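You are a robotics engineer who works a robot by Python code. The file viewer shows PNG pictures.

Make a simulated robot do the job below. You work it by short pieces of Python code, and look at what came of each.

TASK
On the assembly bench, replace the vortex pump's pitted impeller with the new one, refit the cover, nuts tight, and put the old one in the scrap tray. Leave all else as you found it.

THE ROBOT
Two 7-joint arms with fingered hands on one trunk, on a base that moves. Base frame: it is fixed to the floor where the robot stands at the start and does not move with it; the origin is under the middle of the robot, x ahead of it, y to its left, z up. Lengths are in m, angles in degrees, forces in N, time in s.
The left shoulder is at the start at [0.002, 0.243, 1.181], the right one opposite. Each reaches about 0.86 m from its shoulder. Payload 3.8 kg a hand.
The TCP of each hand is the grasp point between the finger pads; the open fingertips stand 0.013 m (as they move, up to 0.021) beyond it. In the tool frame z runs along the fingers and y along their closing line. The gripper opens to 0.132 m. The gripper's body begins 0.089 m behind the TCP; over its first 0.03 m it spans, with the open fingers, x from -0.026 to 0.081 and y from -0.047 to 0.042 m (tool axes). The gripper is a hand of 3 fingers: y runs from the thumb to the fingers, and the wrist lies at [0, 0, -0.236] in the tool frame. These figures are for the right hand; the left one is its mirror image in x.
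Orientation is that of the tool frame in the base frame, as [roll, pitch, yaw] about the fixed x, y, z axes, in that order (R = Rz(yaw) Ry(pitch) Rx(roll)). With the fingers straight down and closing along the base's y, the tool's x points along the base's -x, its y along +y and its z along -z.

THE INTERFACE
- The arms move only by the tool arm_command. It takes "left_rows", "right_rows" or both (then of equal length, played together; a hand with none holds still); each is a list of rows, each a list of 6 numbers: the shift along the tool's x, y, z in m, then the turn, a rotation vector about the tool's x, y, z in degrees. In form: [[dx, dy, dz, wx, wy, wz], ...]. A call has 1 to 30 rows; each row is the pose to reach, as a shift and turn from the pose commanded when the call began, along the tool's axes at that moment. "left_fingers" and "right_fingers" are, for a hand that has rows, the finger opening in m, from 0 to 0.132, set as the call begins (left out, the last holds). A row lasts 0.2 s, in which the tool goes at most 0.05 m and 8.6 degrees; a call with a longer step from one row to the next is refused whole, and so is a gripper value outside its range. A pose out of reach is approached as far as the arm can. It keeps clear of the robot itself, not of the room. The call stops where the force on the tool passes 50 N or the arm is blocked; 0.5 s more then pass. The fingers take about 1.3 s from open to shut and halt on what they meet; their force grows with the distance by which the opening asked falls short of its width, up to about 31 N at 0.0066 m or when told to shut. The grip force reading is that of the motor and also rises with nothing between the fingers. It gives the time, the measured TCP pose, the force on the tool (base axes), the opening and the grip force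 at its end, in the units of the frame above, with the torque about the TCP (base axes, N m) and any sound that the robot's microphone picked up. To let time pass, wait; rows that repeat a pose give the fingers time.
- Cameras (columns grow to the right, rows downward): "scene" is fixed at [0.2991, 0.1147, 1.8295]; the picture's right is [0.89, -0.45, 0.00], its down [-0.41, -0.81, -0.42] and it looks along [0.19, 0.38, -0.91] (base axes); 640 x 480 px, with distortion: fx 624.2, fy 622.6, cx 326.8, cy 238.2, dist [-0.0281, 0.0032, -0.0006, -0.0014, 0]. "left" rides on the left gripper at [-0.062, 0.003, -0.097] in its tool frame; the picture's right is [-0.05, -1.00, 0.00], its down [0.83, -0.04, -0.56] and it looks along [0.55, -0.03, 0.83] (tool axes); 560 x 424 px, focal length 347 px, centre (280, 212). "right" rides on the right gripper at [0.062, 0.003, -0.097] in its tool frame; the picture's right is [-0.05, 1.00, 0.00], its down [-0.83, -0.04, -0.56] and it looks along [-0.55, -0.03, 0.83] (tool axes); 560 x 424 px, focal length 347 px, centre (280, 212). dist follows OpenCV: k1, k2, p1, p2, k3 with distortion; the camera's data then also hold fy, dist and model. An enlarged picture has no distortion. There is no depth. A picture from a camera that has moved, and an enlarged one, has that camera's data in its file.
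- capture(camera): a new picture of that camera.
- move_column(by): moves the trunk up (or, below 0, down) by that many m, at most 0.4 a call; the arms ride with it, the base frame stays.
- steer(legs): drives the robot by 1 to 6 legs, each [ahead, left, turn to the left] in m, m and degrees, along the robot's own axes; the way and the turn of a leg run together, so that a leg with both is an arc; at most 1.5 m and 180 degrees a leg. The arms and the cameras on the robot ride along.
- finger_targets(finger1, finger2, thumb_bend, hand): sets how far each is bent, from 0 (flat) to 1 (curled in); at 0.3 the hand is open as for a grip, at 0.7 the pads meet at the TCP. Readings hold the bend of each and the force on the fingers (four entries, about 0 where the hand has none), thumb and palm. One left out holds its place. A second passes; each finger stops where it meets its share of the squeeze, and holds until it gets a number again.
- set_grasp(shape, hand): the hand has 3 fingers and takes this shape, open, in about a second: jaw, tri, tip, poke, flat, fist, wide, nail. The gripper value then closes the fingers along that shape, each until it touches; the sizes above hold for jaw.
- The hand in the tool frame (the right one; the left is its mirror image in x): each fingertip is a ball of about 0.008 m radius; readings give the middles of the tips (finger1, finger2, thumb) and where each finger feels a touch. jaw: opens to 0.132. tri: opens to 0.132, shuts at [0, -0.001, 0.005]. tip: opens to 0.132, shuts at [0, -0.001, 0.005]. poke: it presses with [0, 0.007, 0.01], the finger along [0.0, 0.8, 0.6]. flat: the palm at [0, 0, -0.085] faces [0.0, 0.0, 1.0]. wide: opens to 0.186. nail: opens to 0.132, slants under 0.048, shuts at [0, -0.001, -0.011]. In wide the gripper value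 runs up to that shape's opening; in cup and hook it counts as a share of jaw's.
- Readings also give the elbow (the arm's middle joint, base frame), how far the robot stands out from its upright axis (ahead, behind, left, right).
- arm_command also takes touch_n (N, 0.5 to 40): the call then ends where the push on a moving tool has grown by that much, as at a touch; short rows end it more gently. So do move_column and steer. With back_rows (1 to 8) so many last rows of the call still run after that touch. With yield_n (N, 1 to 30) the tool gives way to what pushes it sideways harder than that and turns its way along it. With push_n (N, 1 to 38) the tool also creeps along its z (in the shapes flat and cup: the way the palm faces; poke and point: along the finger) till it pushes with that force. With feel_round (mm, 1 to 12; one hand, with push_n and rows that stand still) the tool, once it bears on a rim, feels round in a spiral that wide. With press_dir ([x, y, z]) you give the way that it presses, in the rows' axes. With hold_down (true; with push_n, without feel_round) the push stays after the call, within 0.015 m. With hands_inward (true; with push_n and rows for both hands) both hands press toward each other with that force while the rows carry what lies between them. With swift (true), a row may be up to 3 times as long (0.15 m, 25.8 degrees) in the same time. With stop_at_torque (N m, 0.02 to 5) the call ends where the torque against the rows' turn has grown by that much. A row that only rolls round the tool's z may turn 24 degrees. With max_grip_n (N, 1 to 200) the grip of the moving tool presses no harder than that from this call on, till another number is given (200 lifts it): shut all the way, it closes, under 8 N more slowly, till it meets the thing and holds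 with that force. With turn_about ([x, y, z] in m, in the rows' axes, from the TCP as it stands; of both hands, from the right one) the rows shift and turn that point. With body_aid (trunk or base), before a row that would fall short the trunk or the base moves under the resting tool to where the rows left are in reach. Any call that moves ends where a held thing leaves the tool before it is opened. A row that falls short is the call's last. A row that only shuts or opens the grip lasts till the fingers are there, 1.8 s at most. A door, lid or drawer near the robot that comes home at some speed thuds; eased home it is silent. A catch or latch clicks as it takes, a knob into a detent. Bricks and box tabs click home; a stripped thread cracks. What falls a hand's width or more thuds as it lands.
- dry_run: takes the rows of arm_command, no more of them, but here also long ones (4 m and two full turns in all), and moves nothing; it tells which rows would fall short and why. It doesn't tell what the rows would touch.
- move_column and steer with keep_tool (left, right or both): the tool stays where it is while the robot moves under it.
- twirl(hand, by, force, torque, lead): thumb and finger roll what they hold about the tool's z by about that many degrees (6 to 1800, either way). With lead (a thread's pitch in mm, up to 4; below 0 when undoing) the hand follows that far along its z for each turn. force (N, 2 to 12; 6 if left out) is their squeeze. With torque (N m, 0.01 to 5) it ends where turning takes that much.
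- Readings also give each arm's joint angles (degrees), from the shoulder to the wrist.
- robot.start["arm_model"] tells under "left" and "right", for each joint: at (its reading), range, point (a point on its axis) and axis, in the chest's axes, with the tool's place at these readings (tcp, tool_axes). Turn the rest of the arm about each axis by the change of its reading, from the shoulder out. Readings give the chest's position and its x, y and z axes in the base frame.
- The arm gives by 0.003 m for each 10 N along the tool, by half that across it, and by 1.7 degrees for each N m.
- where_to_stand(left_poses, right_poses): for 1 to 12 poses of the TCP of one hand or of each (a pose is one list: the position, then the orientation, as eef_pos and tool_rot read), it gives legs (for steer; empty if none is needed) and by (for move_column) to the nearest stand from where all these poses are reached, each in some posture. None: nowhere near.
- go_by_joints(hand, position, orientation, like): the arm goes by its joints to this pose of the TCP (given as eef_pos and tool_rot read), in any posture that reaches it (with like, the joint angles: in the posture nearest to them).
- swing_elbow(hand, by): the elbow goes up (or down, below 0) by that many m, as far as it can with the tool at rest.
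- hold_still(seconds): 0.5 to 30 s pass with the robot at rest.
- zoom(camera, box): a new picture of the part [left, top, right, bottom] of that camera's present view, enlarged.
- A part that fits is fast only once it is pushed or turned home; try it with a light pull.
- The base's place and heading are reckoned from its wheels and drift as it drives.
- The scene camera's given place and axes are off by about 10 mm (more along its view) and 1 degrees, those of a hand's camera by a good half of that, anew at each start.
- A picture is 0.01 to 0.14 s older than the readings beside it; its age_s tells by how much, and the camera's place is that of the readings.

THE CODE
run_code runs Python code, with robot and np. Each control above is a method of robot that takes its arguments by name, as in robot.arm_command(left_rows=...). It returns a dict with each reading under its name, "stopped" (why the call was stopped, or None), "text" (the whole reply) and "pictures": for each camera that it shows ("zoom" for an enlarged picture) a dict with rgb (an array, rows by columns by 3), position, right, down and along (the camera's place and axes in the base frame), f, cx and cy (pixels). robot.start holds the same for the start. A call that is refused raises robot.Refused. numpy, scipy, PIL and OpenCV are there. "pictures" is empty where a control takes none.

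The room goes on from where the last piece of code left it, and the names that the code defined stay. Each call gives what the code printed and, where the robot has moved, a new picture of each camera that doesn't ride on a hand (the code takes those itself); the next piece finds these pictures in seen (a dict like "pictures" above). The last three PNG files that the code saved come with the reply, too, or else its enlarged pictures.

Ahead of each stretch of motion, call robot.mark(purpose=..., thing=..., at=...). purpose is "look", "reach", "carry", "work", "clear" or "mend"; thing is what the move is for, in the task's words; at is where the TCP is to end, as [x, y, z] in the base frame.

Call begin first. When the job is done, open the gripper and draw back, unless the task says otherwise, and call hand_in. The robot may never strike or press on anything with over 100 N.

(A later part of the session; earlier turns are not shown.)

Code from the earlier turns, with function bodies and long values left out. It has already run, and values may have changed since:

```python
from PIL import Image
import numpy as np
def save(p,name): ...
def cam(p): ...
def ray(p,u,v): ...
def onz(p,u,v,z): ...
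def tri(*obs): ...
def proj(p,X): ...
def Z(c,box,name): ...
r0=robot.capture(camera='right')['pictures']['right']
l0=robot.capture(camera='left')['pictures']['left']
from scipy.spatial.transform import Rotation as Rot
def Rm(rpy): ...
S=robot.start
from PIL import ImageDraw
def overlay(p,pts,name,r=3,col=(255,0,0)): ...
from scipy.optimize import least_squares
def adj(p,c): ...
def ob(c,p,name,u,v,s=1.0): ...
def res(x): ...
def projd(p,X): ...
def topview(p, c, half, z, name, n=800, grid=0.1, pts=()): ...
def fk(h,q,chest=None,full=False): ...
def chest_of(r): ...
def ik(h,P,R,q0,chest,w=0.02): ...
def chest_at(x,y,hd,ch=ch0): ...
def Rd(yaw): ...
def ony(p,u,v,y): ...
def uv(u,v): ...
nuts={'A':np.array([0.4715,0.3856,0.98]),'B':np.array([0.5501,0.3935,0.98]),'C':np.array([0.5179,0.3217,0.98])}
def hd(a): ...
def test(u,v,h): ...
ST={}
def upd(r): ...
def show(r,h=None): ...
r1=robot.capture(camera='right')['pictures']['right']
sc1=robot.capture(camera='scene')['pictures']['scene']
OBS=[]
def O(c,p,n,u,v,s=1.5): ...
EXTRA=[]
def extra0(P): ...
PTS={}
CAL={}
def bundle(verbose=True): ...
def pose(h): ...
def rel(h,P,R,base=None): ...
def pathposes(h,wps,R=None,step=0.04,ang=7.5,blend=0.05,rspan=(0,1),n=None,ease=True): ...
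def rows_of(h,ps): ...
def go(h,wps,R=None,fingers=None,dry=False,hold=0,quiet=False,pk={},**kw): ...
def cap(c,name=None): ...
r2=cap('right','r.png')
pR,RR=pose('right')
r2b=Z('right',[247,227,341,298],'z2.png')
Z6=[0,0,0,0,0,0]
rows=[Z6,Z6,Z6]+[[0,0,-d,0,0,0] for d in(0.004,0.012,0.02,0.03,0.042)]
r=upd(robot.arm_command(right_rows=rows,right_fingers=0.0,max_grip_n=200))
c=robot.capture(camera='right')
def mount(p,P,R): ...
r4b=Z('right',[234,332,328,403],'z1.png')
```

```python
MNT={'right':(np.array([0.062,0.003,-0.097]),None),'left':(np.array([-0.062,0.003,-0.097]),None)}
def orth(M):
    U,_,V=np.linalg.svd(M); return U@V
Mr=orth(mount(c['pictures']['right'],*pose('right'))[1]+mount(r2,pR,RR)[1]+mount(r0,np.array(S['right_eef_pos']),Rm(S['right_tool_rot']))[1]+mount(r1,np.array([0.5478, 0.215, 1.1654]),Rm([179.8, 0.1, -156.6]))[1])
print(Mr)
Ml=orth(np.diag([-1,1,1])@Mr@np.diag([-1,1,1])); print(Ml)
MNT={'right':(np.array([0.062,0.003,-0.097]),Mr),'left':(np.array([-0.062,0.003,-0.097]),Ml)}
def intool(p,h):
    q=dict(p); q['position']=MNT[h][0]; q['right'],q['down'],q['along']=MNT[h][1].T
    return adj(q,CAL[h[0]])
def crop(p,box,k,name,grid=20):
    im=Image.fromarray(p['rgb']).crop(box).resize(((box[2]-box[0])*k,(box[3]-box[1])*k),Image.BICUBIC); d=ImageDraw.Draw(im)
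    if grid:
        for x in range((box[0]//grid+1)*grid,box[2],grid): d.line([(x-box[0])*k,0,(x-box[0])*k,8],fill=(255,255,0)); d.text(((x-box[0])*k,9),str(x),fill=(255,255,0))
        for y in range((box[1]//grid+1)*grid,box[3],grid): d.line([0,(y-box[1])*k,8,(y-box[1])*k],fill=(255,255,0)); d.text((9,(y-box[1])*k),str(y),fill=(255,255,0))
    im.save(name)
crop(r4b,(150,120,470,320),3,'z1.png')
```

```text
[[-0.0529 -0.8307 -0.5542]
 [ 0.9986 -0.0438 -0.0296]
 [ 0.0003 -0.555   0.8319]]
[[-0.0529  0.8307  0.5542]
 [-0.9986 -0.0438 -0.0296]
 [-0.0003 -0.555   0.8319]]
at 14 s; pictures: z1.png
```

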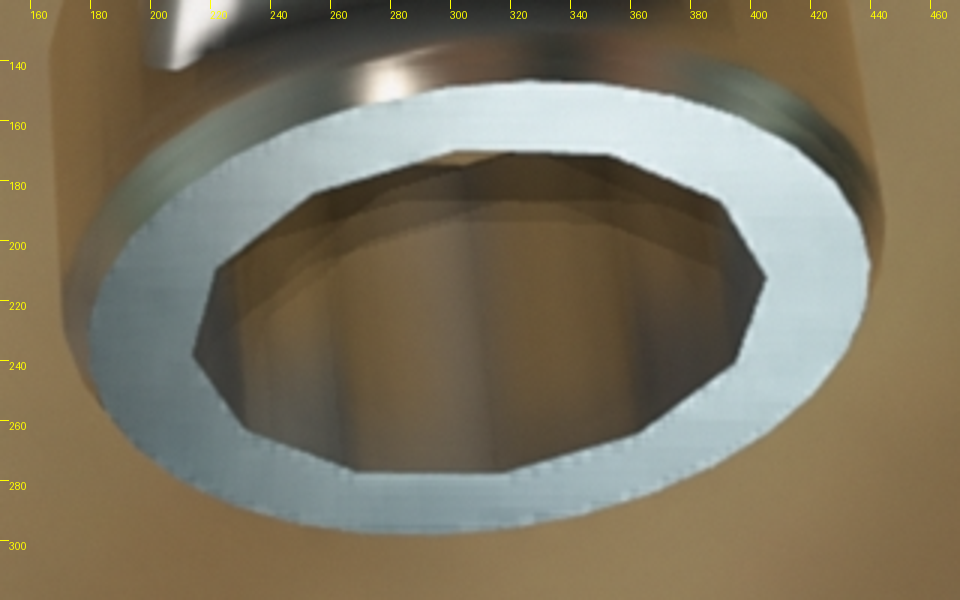

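```python
def ringmodel(x,rad):
    a=np.radians(30*np.arange(12)); V=np.stack([rad*np.cos(a),rad*np.sin(a),0*a],1)
    return x[:3]+V@Rot.from_rotvec(x[3:6]).as_matrix().T
def fitring(p,uvs,rad=None,xfix=None):
    q=intool(p,'right')
    def f(x):
        r=np.concatenate([proj(q,V)-u for V,u in zip(ringmodel(x,x[6]),uvs) if u is not None])
        return np.concatenate([r,[(x[6]-rad)*1e6 if rad else (x[0]-xfix)*1e6]])
    s=least_squares(f,[-0.085,0,-0.005,0,0,0,0.0075],x_scale=0.001)
    print('centre',s.x[:3],'rotvec deg',np.degrees(s.x[3:6]),'rad',s.x[6],'rms',np.sqrt(np.mean(s.fun**2))); return s.x
V=np.array([(457,150),(610,155),(721,201),(767,278),(735,362),(640,432),(503,472),(357,471),(245,429),(193,355),(216,269),(314,193)])/3+np.array([150,120])-0.33
xr=fitring(r4b,V,xfix=-0.0851)
xr2=fitring(r4b,V,rad=0.00755)
crop(r2b,(160,130,400,310),4,'z1.png')
```

```text
centre [-0.0851 -0.0022 -0.005 ] rotvec deg [ 4.647   0.9646 -1.5062] rad 0.007549281462194046 rms 0.27025801992201887
centre [-0.0851 -0.0022 -0.005 ] rotvec deg [ 4.647   0.9646 -1.5062] rad 0.007550000000000425 rms 0.270258019921969
at 14 s; pictures: z1.png
```

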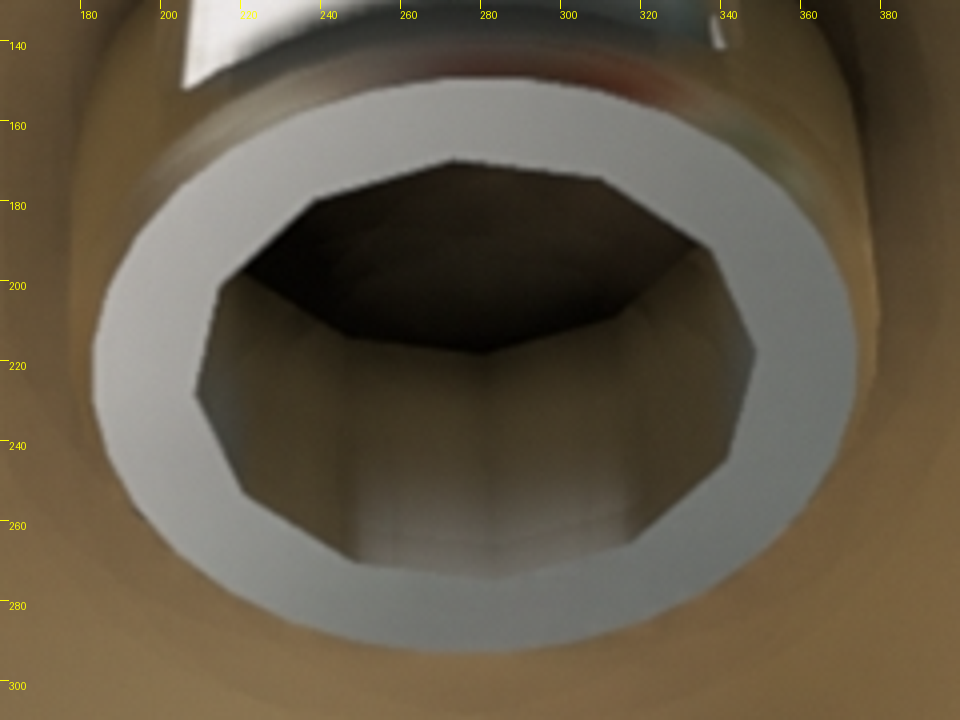

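```python
q=intool(r2b,'right')
xx=fitring(r2b,np.array([(455,160),(601,178),(711,249),(756,351),(727,460),(633,542),(497,578),(355,561),(243,492),(196,393),(219,288),(316,200)])/4+np.array([160,130])-0.375,rad=0.00755)
far=ringmodel(xx,0.00755)[6]
for hh in (0.008,0.009,0.01): print(hh,(proj(q,far+[0,0,hh])+0.375-np.array([160,130]))*4)
zn=Z('scene',[325,228,431,308],'z3.png')
ims=[]
for n,uvv in (('A',(117,249)),('B',(383,90)),('C',(411,391))):
    X=onz(adj(zn,CAL['s']),*uvv,1.0075); nuts[n]=X; print(n,X)
    ims.append(topview(adj(zn,CAL['s']),X,0.0125,1.0075,None,n=400,grid=0))
Image.fromarray(np.hstack(ims)).save('z1.png')
```

```text
centre [-0.0861  0.0044  0.067 ] rotvec deg [-0.3008 -0.1374 -2.0378] rad 0.007549999999999922 rms 0.257992985906629
0.008 [483.3757 376.9386]
0.009 [481.8607 352.6139]
0.01 [480.3564 328.4613]
A [0.4656 0.3726 1.0075]
B [0.5409 0.3798 1.0075]
C [0.5097 0.3111 1.0075]
at 14 s; pictures: z3.png, z1.png
```

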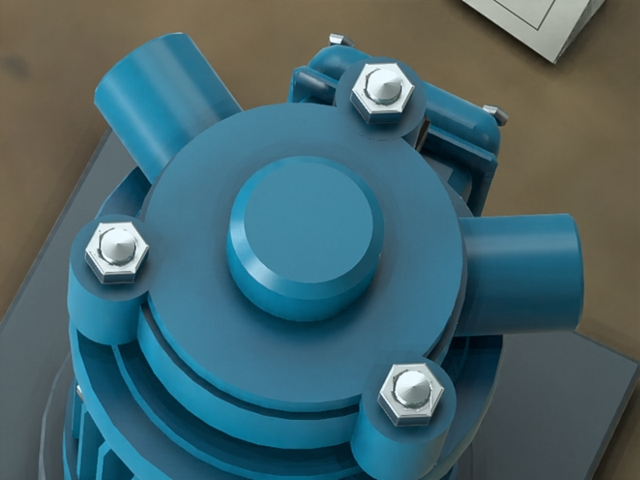

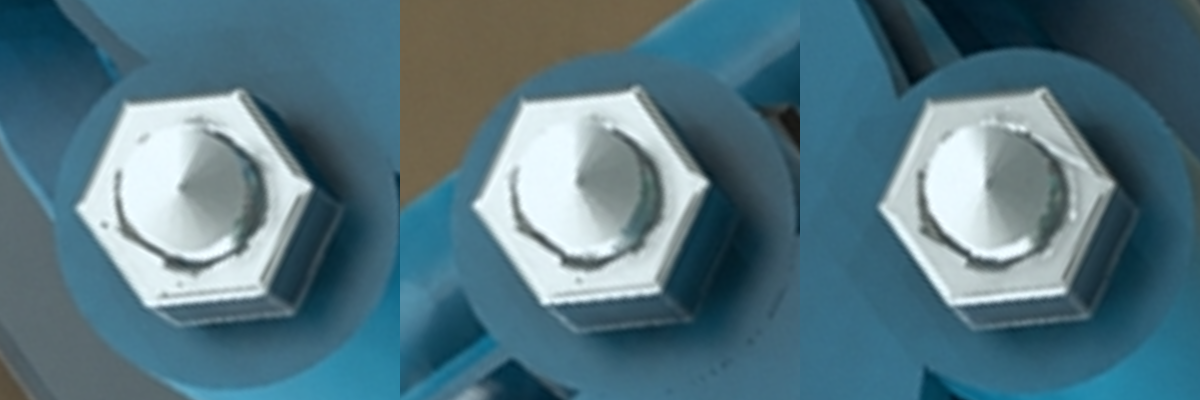

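```python
def setW(x):
    global Rw,tw,twtop
    Rw=Rot.from_rotvec(x[3:6]).as_matrix(); twtop=x[:3].copy(); tw=x[:3]+Rw@np.array([0,0,0.009])
setW(xr)
def wtool(Pw,a):
    R=Rd(a)@Rw.T; return np.array(Pw)-R@tw,R
def wnow():
    p,R=pose('right'); M=R@Rw; return p+R@tw,np.degrees(np.arctan2(M[1,0],M[0,0])),M[:,2]
Pw=nuts['C']+0.03*hd(-84.6)+[0,0,0.018]
P,R=wtool(Pw,-84.6); print(P,Rot.from_matrix(R).as_euler('xyz',degrees=True))
go('right',[[0.73,0.13,1.04],P],R,dry=True,pk=dict(blend=0.12))
robot.mark(purpose='carry',thing='wrench',at=list(map(float,P)))
r=go('right',[[0.73,0.13,1.04],P],R,pk=dict(blend=0.12,step=0.035))
CMD={'right':(P,R)}
print(wnow())
r5=cap('right','r.png')
r5a=Z('right',[200,304,360,424],'z1.png')
s5=Z('scene',[345,255,451,335],'z2.png')
```

```text
[0.5156 0.1963 1.0283] [175.3404   0.9024 -86.1438]
12 every row is in reach
right fingertips at the last pose, as now bent (base frame): [[0.508, 0.183, 1.039], [0.506, 0.207, 1.038], [0.531, 0.197, 1.038]]
stopped: None t 16.9
right {'eef_pos': [0.5147, 0.1957, 1.0284], 'tool_rot': [175.6, 0.9, -85.9], 'wrist_force': [0.3, 0.0, -0.3], 'ft_torque': [-0.02, -0.03, 0.0], 'grip_width': 0.005, 'grasp_force': 31.2, 'finger forces': [12.3, 12.8, 0.0, 0.0, 34.2, 0.0], 'fingertips': [[0.0122, 0.01, -0.01], [-0.0121, 0.0108, -0.0099], [0.0002, -0.0137, -0.0127]], 'joint angles': [97.7, 32.0, -66.3, 106.5, 100.2, -92.9, -65.3]}
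(array([0.5112, 0.2807, 1.0256]), np.float64(-84.3602939364191), array([ 0.0045,  0.0003, -1.    ]))
at 17 s; pictures: scene, r.png, z1.png, z2.png
```

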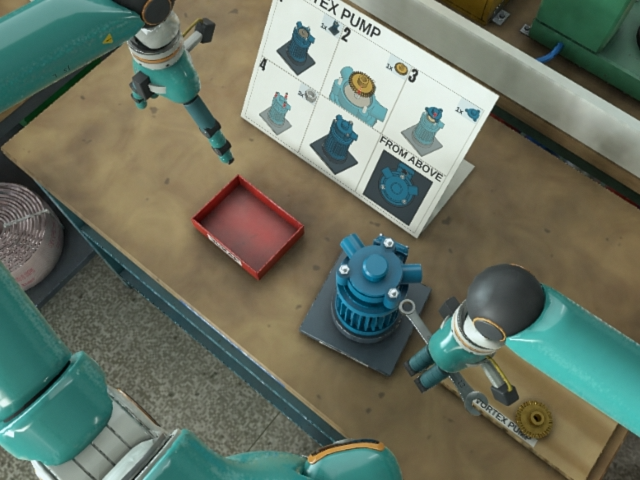

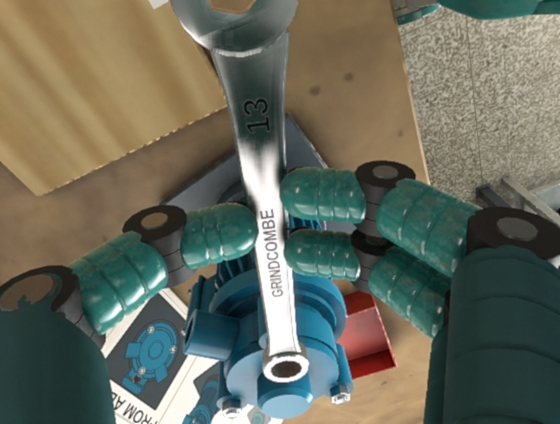

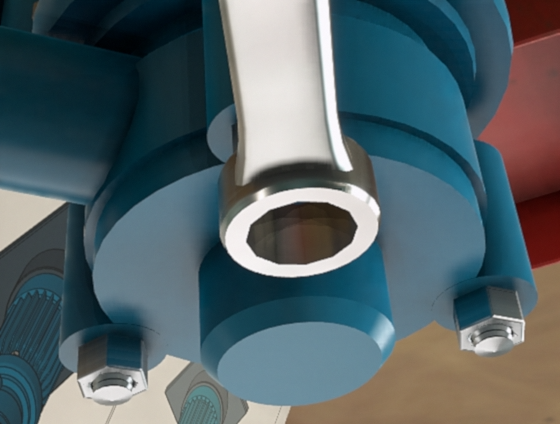

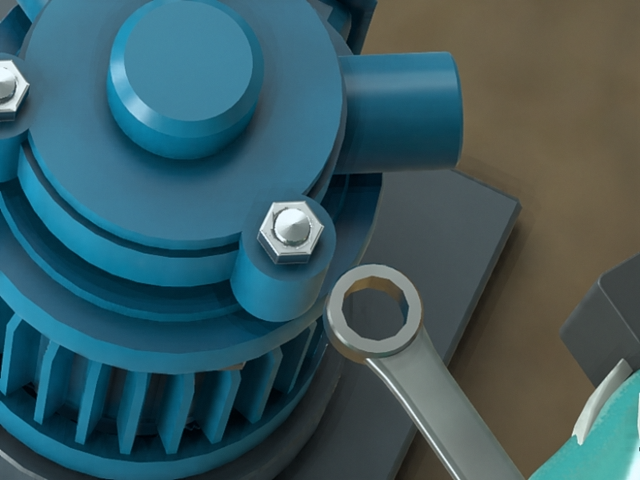

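```python
from scipy.ndimage import map_coordinates, gaussian_filter
def projs(p,X):
    u,v=projd(p,X); return np.stack([u,v],-1)
def poly(n,rad,z=0,ph=0,m=6,trim=0.15):
    a=np.radians(ph+360/n*np.arange(n+1)); V=np.stack([rad*np.cos(a),rad*np.sin(a),z+0*a],1)
    P=[];T=[]
    for i in range(n):
        for t in np.linspace(trim,1-trim,m): P.append(V[i]*(1-t)+V[i+1]*t); T.append((V[i+1]-V[i])/np.linalg.norm(V[i+1]-V[i]))
    return np.array(P),np.array(T)
def circ(rad,z=0,a0=0,a1=360,n=60):
    a=np.radians(np.linspace(a0,a1,n,endpoint=False)); return np.stack([rad*np.cos(a),rad*np.sin(a),z+0*a],1),np.stack([-np.sin(a),np.cos(a),0*a],1)
def cat(*ms): return np.vstack([m[0] for m in ms]),np.vstack([m[1] for m in ms])
def edgefit(p,model,x0,wins=(12,6,3),prior=None,name=None,sig=1.0,loss=0.5):
    # model(x)->(points,tangents) in the camera's frame of reference
    img=np.stack([gaussian_filter(p['rgb'][...,k].astype(float),sig) for k in range(3)],-1); x=np.array(x0,float)
    for w in wins:
        X,T=model(x); U=projs(p,X); D=projs(p,X+1e-4*T)-U; D/=np.linalg.norm(D,axis=1)[:,None]; N=np.stack([-D[:,1],D[:,0]],1)
        s=np.arange(-w,w+.01,.25); Q=U[:,None]+s[None,:,None]*N[:,None]
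        I=np.stack([map_coordinates(img[...,k],[Q[...,1],Q[...,0]],order=1,mode='nearest') for k in range(3)],-1)
        G=np.linalg.norm(np.gradient(I,axis=1),axis=2); G=gaussian_filter(G,(0,2))*np.exp(-0.5*(s/w)**2)[None]
        k=G.argmax(1); E=U+s[k][:,None]*N; g=G.max(1); wt=np.clip(g/np.median(g),0,1)
        H,W=img.shape[:2]; wt=wt*((E[:,0]>1)&(E[:,0]<W-2)&(E[:,1]>1)&(E[:,1]<H-2))
        def f(x):
            r=((projs(p,model(x)[0])-E)*N).sum(1)*wt
            return r if prior is None else np.concatenate([r,prior(x)])
        so=least_squares(f,x,loss='soft_l1',f_scale=loss,x_scale=0.001); x=so.x
    if name:
        im=Image.fromarray(p['rgb']).resize((W*2,H*2),Image.BICUBIC); d=ImageDraw.Draw(im)
        for u,v in projs(p,model(x)[0]): d.ellipse([2*u,2*v,2*u+1.5,2*v+1.5],fill=(255,0,0))
        im.save(name)
    return x,np.median(np.abs(so.fun))
def rigid(m):
    def f(x):
        R=Rot.from_rotvec(x[3:6]).as_matrix(); return x[:3]+m[0]@R.T,m[1]@R.T
    return f
RING=cat(poly(12,0.00755),circ(0.0103))
def ringfit(x0,name='z1.png',wins=(14,8,4,2)):
    p=robot.zoom(camera='right',box=[238,332,332,403])['pictures']['zoom']
    x,e=edgefit(intool(p,'right'),rigid(RING),x0[:6],wins=wins,name=name)
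    print('ring',x[:3],np.degrees(x[3:]),round(e,2)); return x
x_,e=edgefit(intool(r4b,'right'),rigid(RING),xr[:6],wins=(4,2)); print(x_[:3],np.degrees(x_[3:]),e)
xr=ringfit(xr)
r5b=Z('right',[200,370,272,424],'z2.png'); r5c=Z('right',[305,370,377,424],'z3.png')
```

```text
[-0.0855 -0.0022 -0.0048] [ 4.7414  0.6839 -1.3611] 0.0556571380879236
ring [-0.0858 -0.0021 -0.0045] [ 4.8481  0.5618 -1.5807] 0.03
at 17 s; pictures: z1.png, z2.png, z3.png
```

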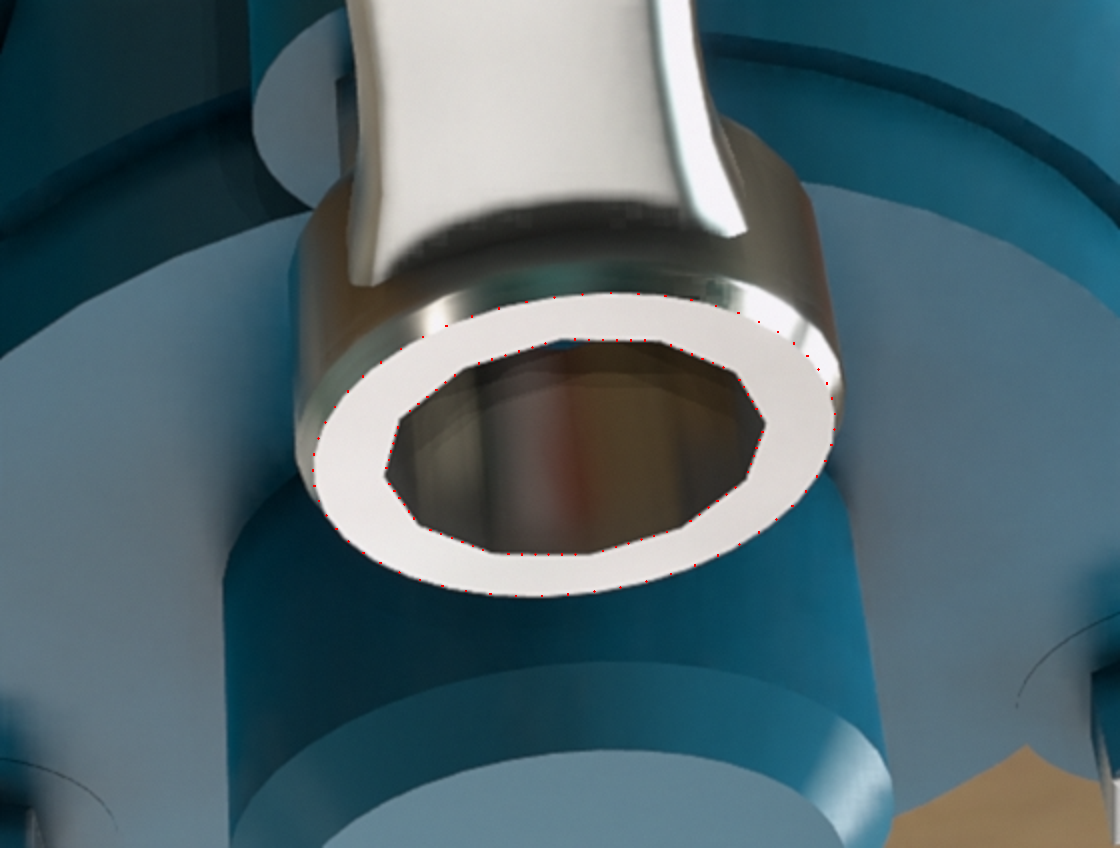

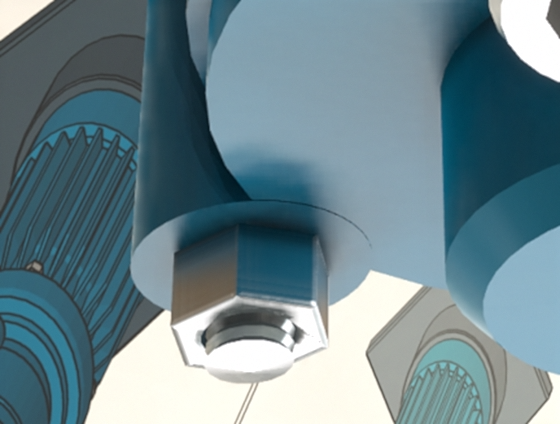

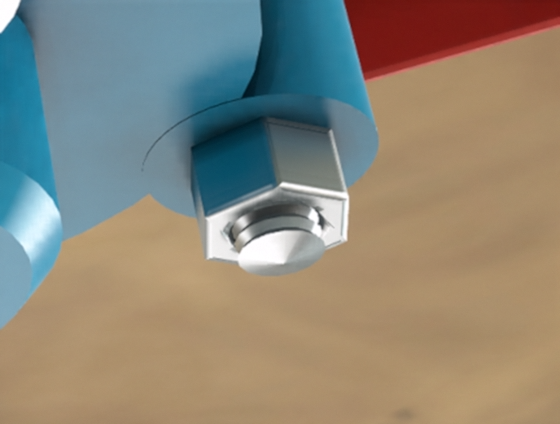

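```python
setW(xr)
O('r',r5b,'nB',250.7,335.5,2); O('r',r5c,'nA',276.3,226.7,2); O('r',r5a,'boss',297,364,2); O('s',zn,'nB',383,90,2)
r5r=robot.zoom(camera='right',box=[238,332,332,403])['pictures']['zoom']
O('r',r5r,'ring5',*proj(intool(r5r,'right'),twtop),1)
xs,e=edgefit(adj(s5,CAL['s']),rigid(RING),np.r_[onz(adj(s5,CAL['s']),375,310,1.034),0,0,np.radians(-84.5)],wins=(6,3,2),prior=lambda x:x[3:5]*1000); print(xs,np.degrees(xs[5]),e)
O('s',s5,'ring5',*proj(adj(s5,CAL['s']),xs[:3]),1)
EXTRA.append(lambda P:[(P['nB'][2]-P['nA'][2])/.0003,(np.linalg.norm(P['nA']-P['nB'])-np.linalg.norm(P['nA']-P['nC']))/.0003,(np.linalg.norm(P['nC']-P['nB'])-np.linalg.norm(P['nA']-P['nC']))/.0003,(np.linalg.norm(P['ring5']-adj(r5r,CAL['r'])['position'])-np.linalg.norm(twtop-intool(r5r,'right')['position']))/.002])
def bundle(verbose=True):
    names=sorted({o[2] for o in OBS}); key=lambda o:(o[0],)+tuple(np.round(o[1]['position'],4))
    sts=sorted({key(o) for o in OBS if o[0]!='s'}); n0=21+6*len(sts); si={k:i for i,k in enumerate(sts)}; ks=[key(o) for o in OBS]
    def unpack(x): return {'s':x[0:6],'l':x[6:12],'r':x[12:18],'o':x[18:21]},{n:x[n0+3*i:n0+3+3*i] for i,n in enumerate(names)}
    def errs(x):
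        C,P=unpack(x); r=[]; Ro=Rot.from_euler('z',C['o'][2]).as_matrix(); to=np.array([C['o'][0],C['o'][1],0]); cache={}
        for (c,p,n,uvv,s,old),k in zip(OBS,ks):
            if k not in cache:
                a=adj(p,C[c]+(x[21+6*si[k]:27+6*si[k]] if c!='s' else 0)); cache[k]={m:a[m] for m in('position','right','down','along')}
            r.append((proj({**p,**cache[k]},Ro@P[n]+to if old else P[n])-uvv)/s)
        return r
    def res(x):
        C,P=unpack(x)
        r=[C['s']/np.array([.012,.012,.015,.02,.02,.02]),C['l']/np.array([.004,.004,.006,.008,.008,.008]),C['r']/np.array([.004,.004,.006,.008,.008,.008]),C['o']/np.array([.008,.008,.015]),x[21:n0]/np.tile([.0008]*3+[.002]*3,len(sts))]
        r+=errs(x)
        for f in EXTRA: r.append(f(P))
        return np.concatenate(r)
    x0=np.concatenate([CAL['s'],CAL['l'],CAL['r'],CAL['o'],np.zeros(6*len(sts))]+[PTS.get(n,[0.55,0.3,0.95]) for n in names])
    s=least_squares(res,x0,x_scale=0.01); C,P=unpack(s.x); CAL.update(C); PTS.update(P)
    sd=np.sqrt(np.diag(np.linalg.inv(s.jac.T@s.jac)))
    print('cost',s.cost,'n',len(s.fun)-len(s.x)); print(C)
    if verbose:
        for i,n in enumerate(names):
            if verbose is True or n in verbose: print(n,P[n],sd[n0+3*i:n0+3+3*i])
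    for o,e in zip(OBS,errs(s.x)):
        if np.abs(e).max()>2: print('  big',o[0],o[2],e*o[4])
bundle()
p,R=CMD['right']; print('ring top by command',p+R@twtop,'offset to C',PTS['nC']-PTS['ring5'])
```

```text
[ 0.512   0.2816  1.0274  0.     -0.     -1.4752] -84.52184310377163 0.0737101478574595
cost 9.288157700932928 n 59
{'s': array([ 0.0017,  0.0051,  0.0069, -0.024 ,  0.0061, -0.0027]), 'l': array([ 0.0003, -0.0003, -0.0013,  0.0009, -0.0001, -0.0024]), 'r': array([ 0.0004, -0.0017, -0.0007, -0.0048,  0.0035,  0.008 ]), 'o': array([0.0005, 0.0016, 0.0025])}
board far-left [0.739  0.3199 0.807 ] [0.0015 0.0014 0.0038]
board far-right [0.8641 0.0501 0.8071] [0.0025 0.002  0.0039]
board near-left [0.5407 0.2286 0.8071] [0.0016 0.0013 0.0038]
board near-right [ 0.6656 -0.0411  0.8071] [0.0021 0.0018 0.0039]
boss [0.5068 0.3567 1.0149] [0.0014 0.0017 0.0032]
cfr [0.6251 0.3395 0.8021] [0.0023 0.002  0.0048]
cl [0.3914 0.3765 0.8021] [0.0024 0.0027 0.0047]
cr [0.4903 0.2418 0.8023] [0.0022 0.002  0.0048]
imp hub [0.6561 0.0753 0.8273] [0.0021 0.0015 0.005 ]
label left top [0.5943 0.1545 0.8071] [0.0016 0.0013 0.0039]
nA [0.4665 0.3742 1.0038] [0.0015 0.0017 0.0032]
nB [0.5419 0.3818 1.0038] [0.0014 0.0016 0.0032]
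nC [0.5108 0.3127 1.0038] [0.0013 0.0014 0.0032]
ring [0.7258 0.1785 0.817 ] [0.0014 0.0011 0.0038]
ring5 [0.5102 0.2809 1.0352] [0.0013 0.0014 0.003 ]
t1 [0.3088 0.6359 0.8286] [0.0031 0.0037 0.0055]
t2 [0.3681 0.4927 0.8287] [0.0025 0.0029 0.0055]
ring top by command [0.5123 0.282  1.034 ] offset to C [ 0.0005  0.0318 -0.0314]
at 17 s; pictures: 075_zoom.png
```

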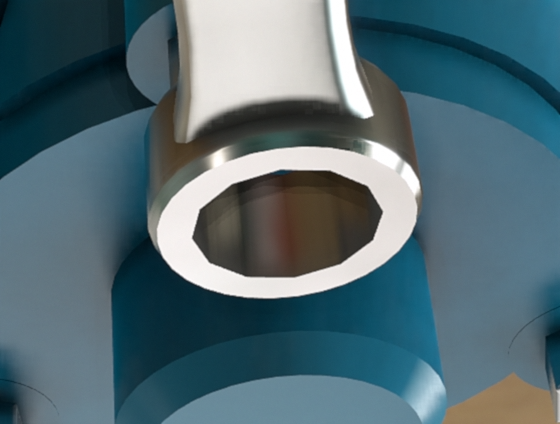

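```python
def pose_m(h): return np.array(ST[h+'_eef_pos'],float),Rm(ST[h+'_tool_rot'])
def pose(h): return CMD[h] if CMD.get(h) is not None else pose_m(h)
def extra(r,h):
    for l in r['text'].split('\n'):
        k=l.split(':')[0]
        if k not in r and not l.startswith('stopped'): print('  >',l)
    for k in r:
        if 'sound' in k or 'mean' in k and k.startswith(h): print('  >',k,r[k])
def run(h,ps,fingers=None,quiet=False,**kw):
    base=pose(h); a={h+'_rows':[rel(h,P,R,base) for P,R in ps]}
    if fingers is not None: a[h+'_fingers']=fingers
    r=upd(robot.arm_command(**a,**kw))
    if r['stopped'] is None and not any(k in kw for k in('push_n','yield_n')): CMD[h]=ps[-1]
    elif r['stopped'] is None: CMD[h]=None
    else:
        pm,Rmm=pose_m(h); allp=[base]+list(ps); best=(1e9,None)
        for (a0,A0),(a1,A1) in zip(allp,allp[1:]):
            rv=Rot.from_matrix(A1@A0.T).as_rotvec()
            for t in np.linspace(0,1,41):
                P=a0+(a1-a0)*t; R=Rot.from_rotvec(rv*t).as_matrix()@A0
                d=np.linalg.norm(P-pm)**2+(0.1*Rot.from_matrix(R@Rmm.T).magnitude())**2
                if d<best[0]: best=(d,(P,R))
        CMD[h]=best[1]
    if not quiet: brief(r,h)
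    return r
def brief(r,h):
    print('stopped:',r['stopped'],'| t',r['time']); g=lambda k:r.get(h+'_'+k)
    print(' pos',g('eef_pos'),'rot',g('tool_rot'),'F',g('wrist_force'),'T',g('ft_torque'),'w',g('grip_width'),'gf',g('grasp_force'),'ff',g('finger forces'),'q',g('joint angles')); extra(r,h)
def go(h,wps,R=None,fingers=None,dry=False,hold=0,quiet=False,pk={},**kw):
    ps=pathposes(h,wps,R,**pk); ps+=[ps[-1]]*hold
    if dry: print(len(ps),robot.dry_run(**{h+'_rows':rows_of(h,ps)})['text']); return
    return run(h,ps,fingers,quiet,**kw)
def sring(near,a,name='z1.png',z=None):
    # ring top in the scene camera, at the height the arm says
    s=adj(sc1,CAL['s']); u,v=projd(s,near); p=robot.zoom(camera='scene',box=[u-53,v-40,u+53,v+40])['pictures']['zoom']; q=adj(p,CAL['s'])
    x,e=edgefit(q,rigid(RING),np.r_[near,0,0,np.radians(a)],wins=(8,5,3,2),prior=lambda x:np.r_[x[3:5]*300,(x[2]-near[2])*1e5],name=name)
    print('scene ring',x[:3],'yaw',np.degrees(x[5]).round(1),round(e,2)); return x,q
OFFR=PTS['ring5']-(CMD['right'][0]+CMD['right'][1]@twtop)   # fitted frame minus commanded frame
for n in 'ABC': nuts[n]=PTS['n'+n].copy()
P,R=wtool(nuts['C']+[0,0,0.005]-OFFR,-84.6)
robot.mark(purpose='work',thing='nut',at=list(map(float,P)))
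r=go('right',[P+[0,-0.008,0.006],P],R,pk=dict(step=0.015))
x,q=sring(nuts['C']+[0,0,0.014],-84.6); print('off',x[:3]-nuts['C'])
```

```text
stopped: None | t 18.3
 pos [0.5176, 0.2271, 1.0105] rot [175.3, 0.5, -86.1] F [-0.7, 0.3, -2.2] T [-0.02, -0.03, 0.01] w 0.005 gf 31.1 ff [12.2, 12.8, 0.1, 0.0, 34.5, 0.0] q [97.7, 26.6, -68.2, 98.9, 98.1, -92.3, -67.7]
scene ring [0.513  0.3127 1.0178] yaw -86.6 0.23
off [0.0022 0.     0.014 ]
at 18 s; pictures: scene, z1.png
```

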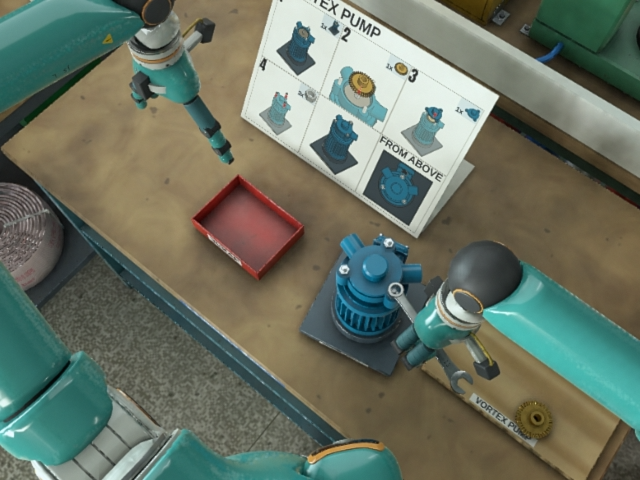

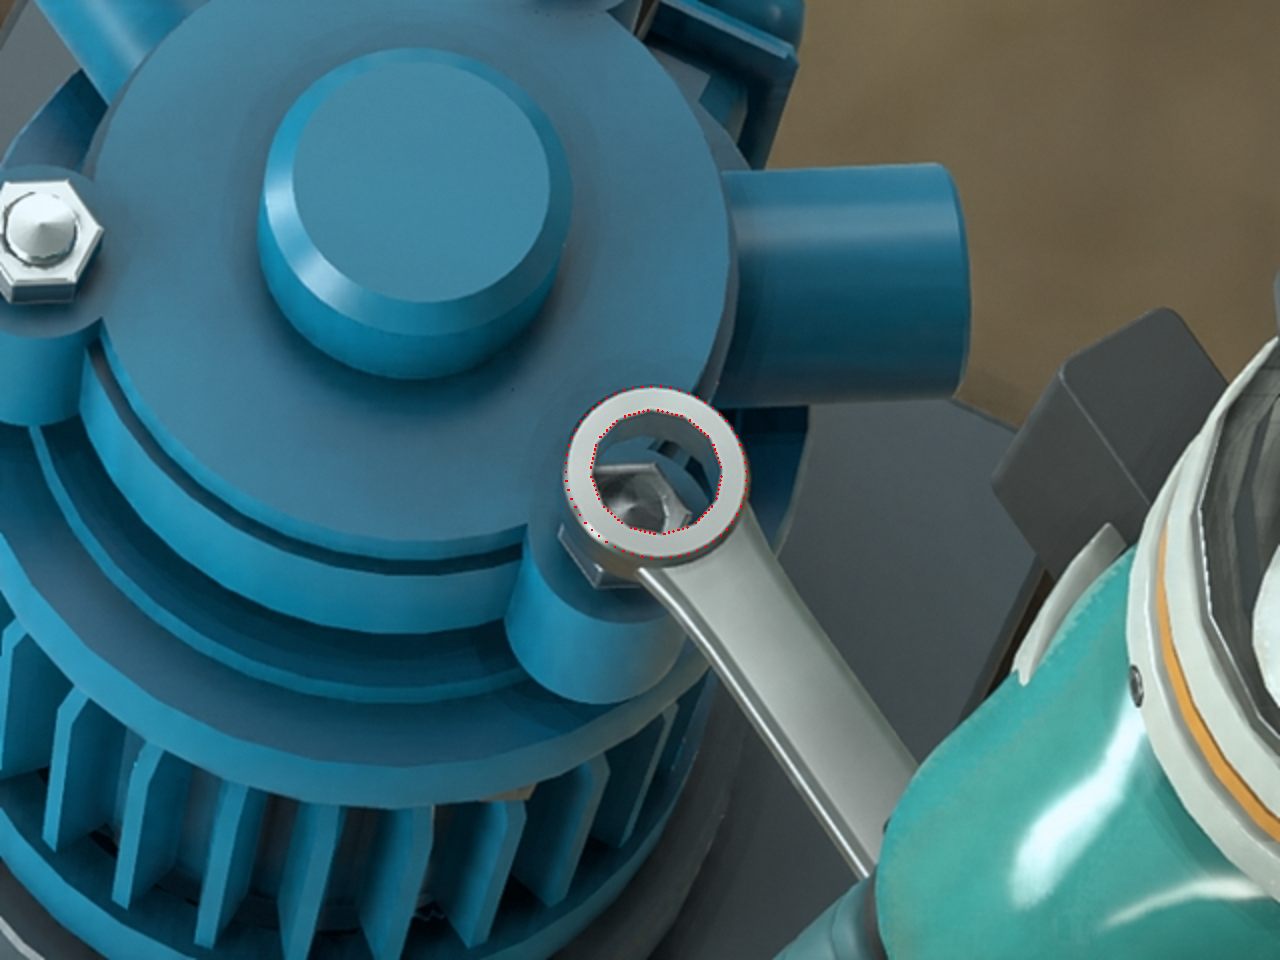

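```python
def fresh(h):
    p=robot.capture(camera=h)['pictures'][h]; M=orth(np.array([p['right'],p['down'],p['along']]).T); R=M@MNT[h][1].T
    return p['position']-R@MNT[h][0],R
def eul(R): return Rot.from_matrix(R).as_euler('xyz',degrees=True).round(2)
f=fresh('right'); print('fresh',f[0],eul(f[1]),'cmd',CMD['right'][0],eul(CMD['right'][1]))
P,R=CMD['right']
r=go('right',[P+[-0.002,0,-0.002]],R)
f=fresh('right'); print('fresh',f[0],eul(f[1]),'cmd',CMD['right'][0],eul(CMD['right'][1]))
x,q=sring(nuts['C']+[0,0,0.012],-84.6); print('off',x[:3]-nuts['C'])
r6=Z('right',[200,304,360,424],'z2.png')
```

```text
fresh [0.517  0.2278 1.0099] [175.27   0.51 -86.07] cmd [0.5161 0.228  1.0115] [175.14   0.49 -86.2 ]
stopped: None | t 18.8
 pos [0.5155, 0.2274, 1.0089] rot [175.3, 0.5, -86.1] F [-0.8, 0.0, -0.7] T [-0.01, 0.01, -0.01] w 0.005 gf 31.1 ff [12.2, 12.9, 0.0, 0.0, 34.7, 0.0] q [97.5, 26.4, -68.3, 99.3, 97.9, -92.0, -67.3]
fresh [0.5144 0.2288 1.0087] [175.29   0.56 -86.15] cmd [0.5141 0.228  1.0095] [175.14   0.49 -86.2 ]
scene ring [0.5106 0.3127 1.0158] yaw -83.6 0.23
off [-0.0001  0.      0.012 ]
at 19 s; pictures: scene, z1.png, z2.png
```

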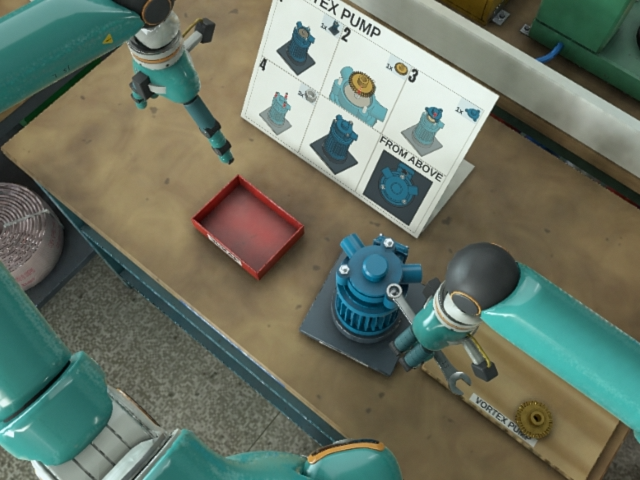

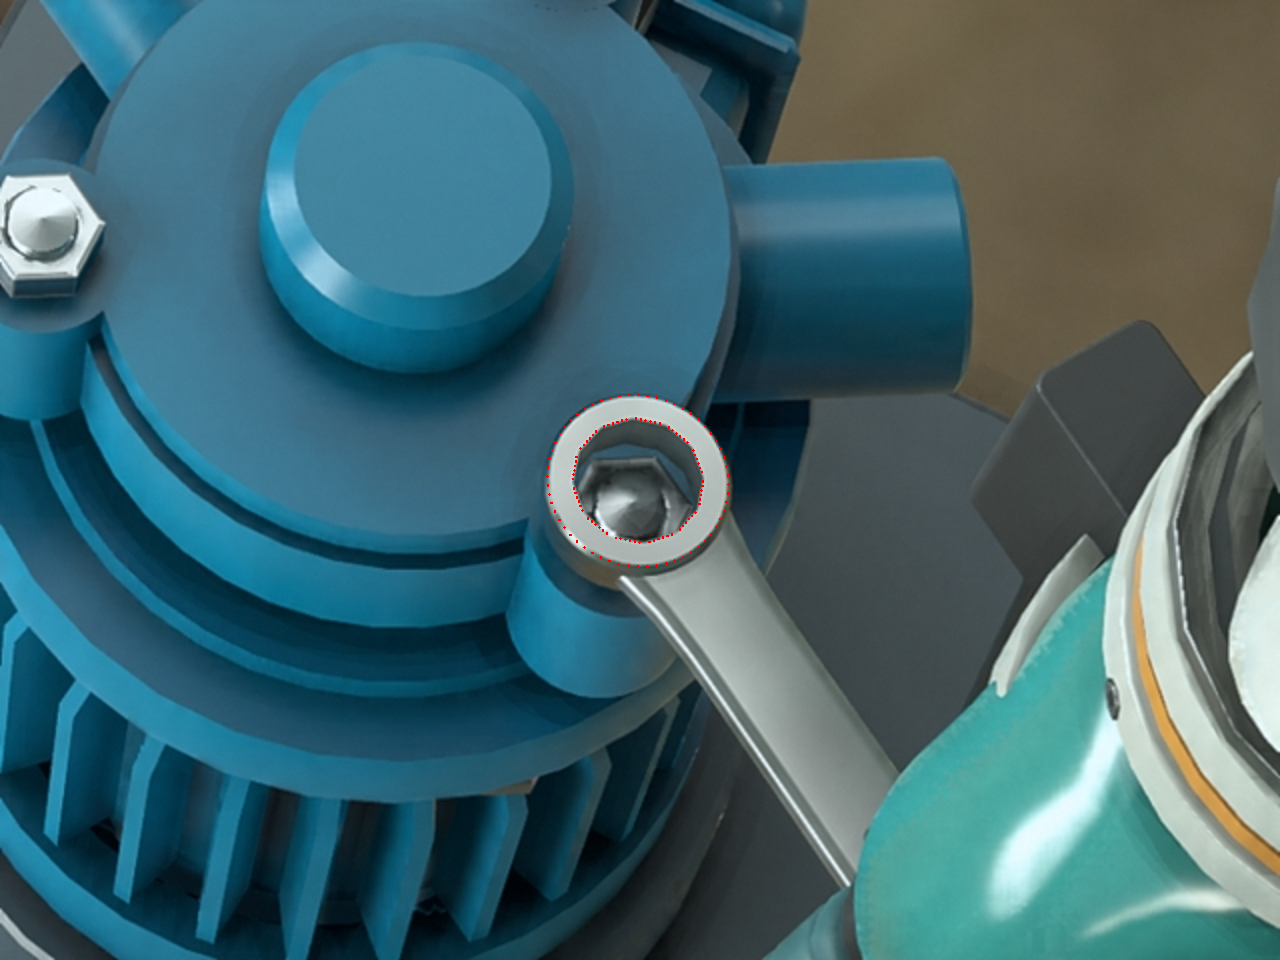

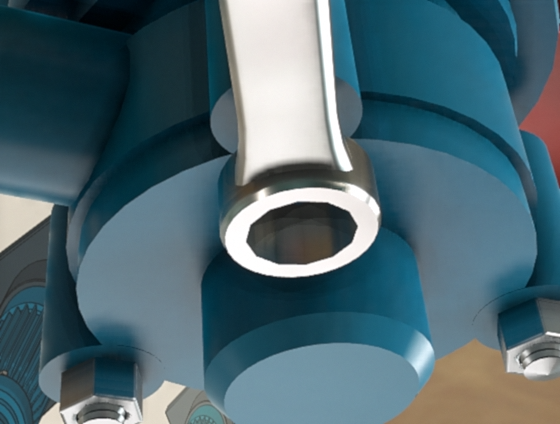

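```python
P,R=CMD['right']
r=go('right',[P+[0,0,-0.0095]],R,touch_n=2.5,pk=dict(step=0.0015,ease=False))
print('sunk',P[2]-CMD['right'][0][2])
x=ringfit(xr,'z2.png')
z=PTS['ring5'][2]+(pose_m('right')[0]+pose_m('right')[1]@x[:3])[2]-1.034
xs,q=sring(np.r_[nuts['C'][:2],z],-84.6); print('off',xs[:3]-nuts['C'])
```

```text
stopped: None | t 20.5
 pos [0.5136, 0.2272, 0.9991] rot [175.4, 0.6, -86.1] F [1.0, -1.3, -0.9] T [0.05, 0.0, -0.09] w 0.0051 gf 30.7 ff [12.3, 12.9, 0.0, 0.0, 36.9, 0.1] q [96.6, 26.1, -69.0, 99.5, 96.8, -91.3, -67.2]
sunk 0.009500000000000064
ring [-0.088  -0.0021 -0.0042] [ 4.7858  0.0966 -1.4754] 0.03
scene ring [0.5112 0.3133 1.0052] yaw -83.8 0.14
off [0.0004 0.0006 0.0014]
at 21 s; pictures: scene, z2.png, z1.png
```

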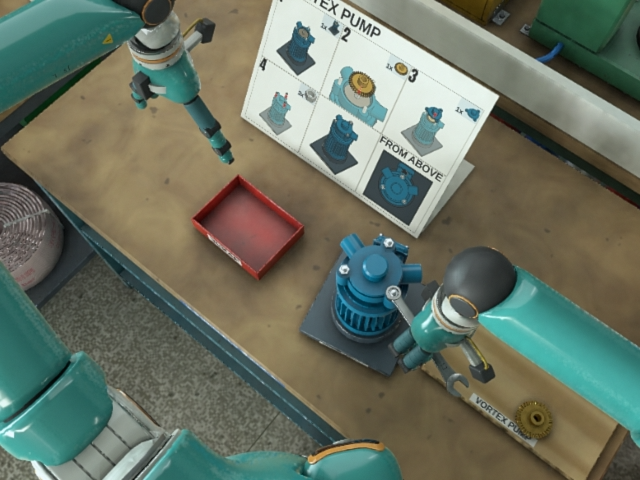

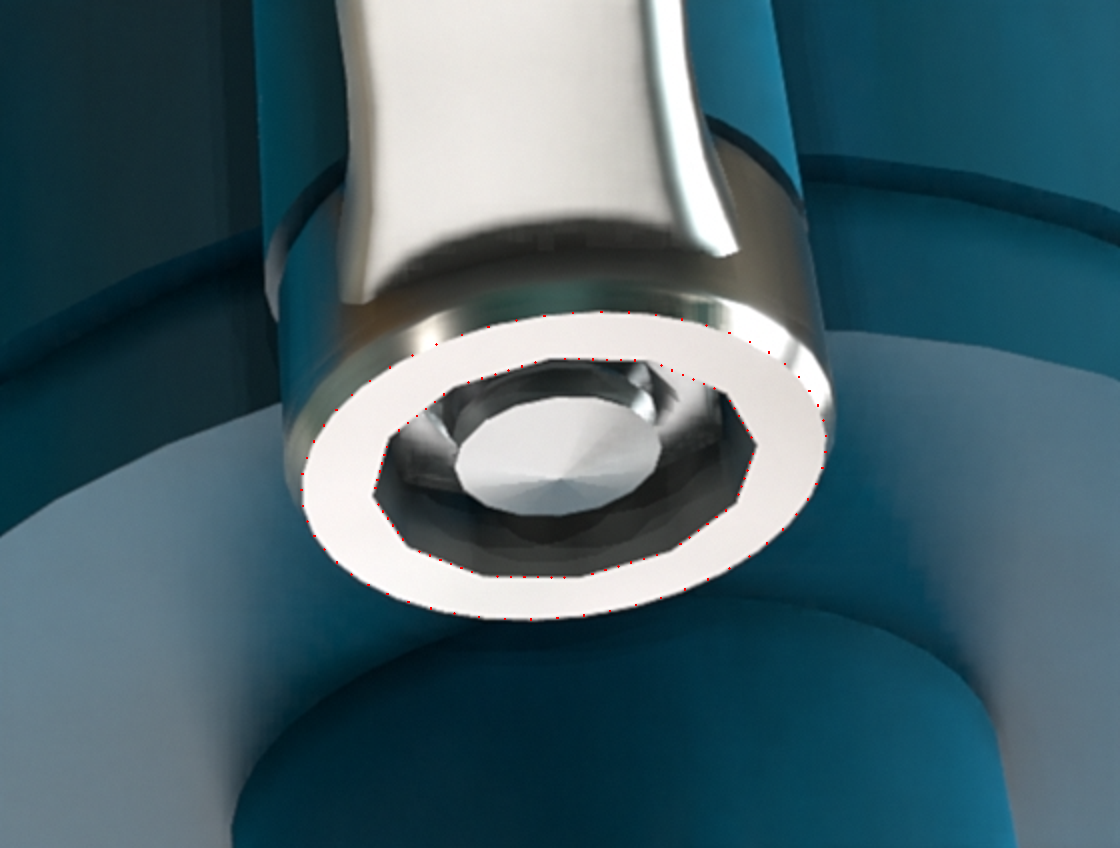

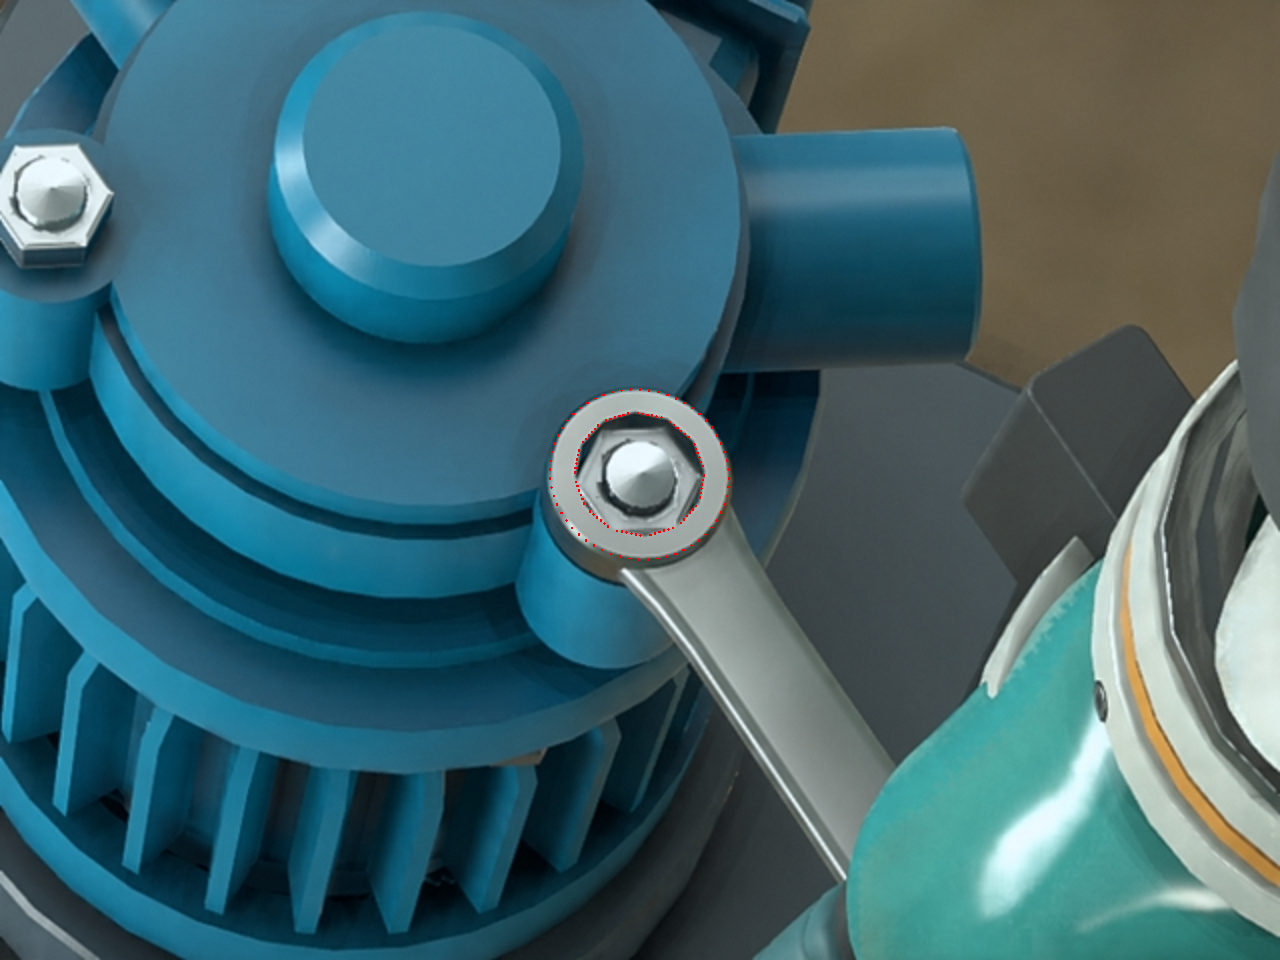

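```python
xr=x; setW(xr)
def arc(deg,step=3,dz=0):
    P0,R0=pose('right'); c=P0+R0@twtop; n=int(np.ceil(abs(deg)/step)); out=[]
    for k in range(1,n+1):
        Rz=Rot.from_euler('z',deg*k/n,degrees=True).as_matrix(); out.append((c+Rz@(P0-c)+[0,0,dz*k/n],Rz@R0))
    return out
def ntorque(r):
    p,R=pose_m('right'); F=np.array(r.get('right_mean force',r['right_wrist_force'])); T=np.array(r['right_ft_torque'])
    return (T+np.cross(-R@twtop,F))[2]
print('T0',ntorque(ST))
for d in (3,3,4):
    ps=arc(d,1.5); r=run('right',ps+[ps[-1]]*0); print('  nut torque',round(ntorque(r),2),'angle',round(wnow()[1],1))
    if r['stopped'] or abs(ntorque(r))>1.8: break
x=ringfit(xr,'z2.png')
xs,q=sring(nuts['C']+[0,0,0.002],wnow()[1]); print('off',xs[:3]-nuts['C'])
```

```text
T0 -0.14699999678389272
stopped: None | t 21.3
 pos [0.5198, 0.2284, 0.9978] rot [175.3, 0.4, -83.3] F [0.1, -1.9, 0.0] T [0.07, 0.01, -0.05] w 0.0048 gf 31.4 ff [12.2, 14.2, 0.0, 0.1, 44.7, 0.1] q [96.6, 26.0, -69.0, 98.5, 96.9, -91.9, -70.9]
  nut torque -0.06 angle -81.7
stopped: None | t 22.1
 pos [0.5239, 0.229, 0.9994] rot [175.2, 0.6, -80.4] F [-0.8, -2.4, 0.1] T [0.03, 0.03, 0.01] w 0.004 gf 31.3 ff [12.5, 14.5, 0.1, 0.0, 45.7, 0.0] q [96.3, 26.2, -68.8, 97.8, 96.8, -92.1, -74.8]
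  nut torque -0.09 angle -78.7
stopped: None | t 22.9
 pos [0.53, 0.2287, 0.9985] rot [175.3, 0.6, -76.4] F [-1.4, -1.4, 0.6] T [0.05, 0.0, 0.13] w 0.0013 gf 31.4 ff [12.7, 14.0, 0.0, 0.0, 52.8, 0.0] q [96.3, 26.0, -68.8, 96.5, 96.6, -92.6, -79.9]
  nut torque -0.02 angle -74.7
ring [-0.0878 -0.002  -0.0048] [ 3.745  -0.8959 -2.0683] 0.02
scene ring [0.5114 0.3131 1.0058] yaw -74.4 0.19
off [0.0006 0.0004 0.002 ]
at 23 s; pictures: scene, z2.png, z1.png
```

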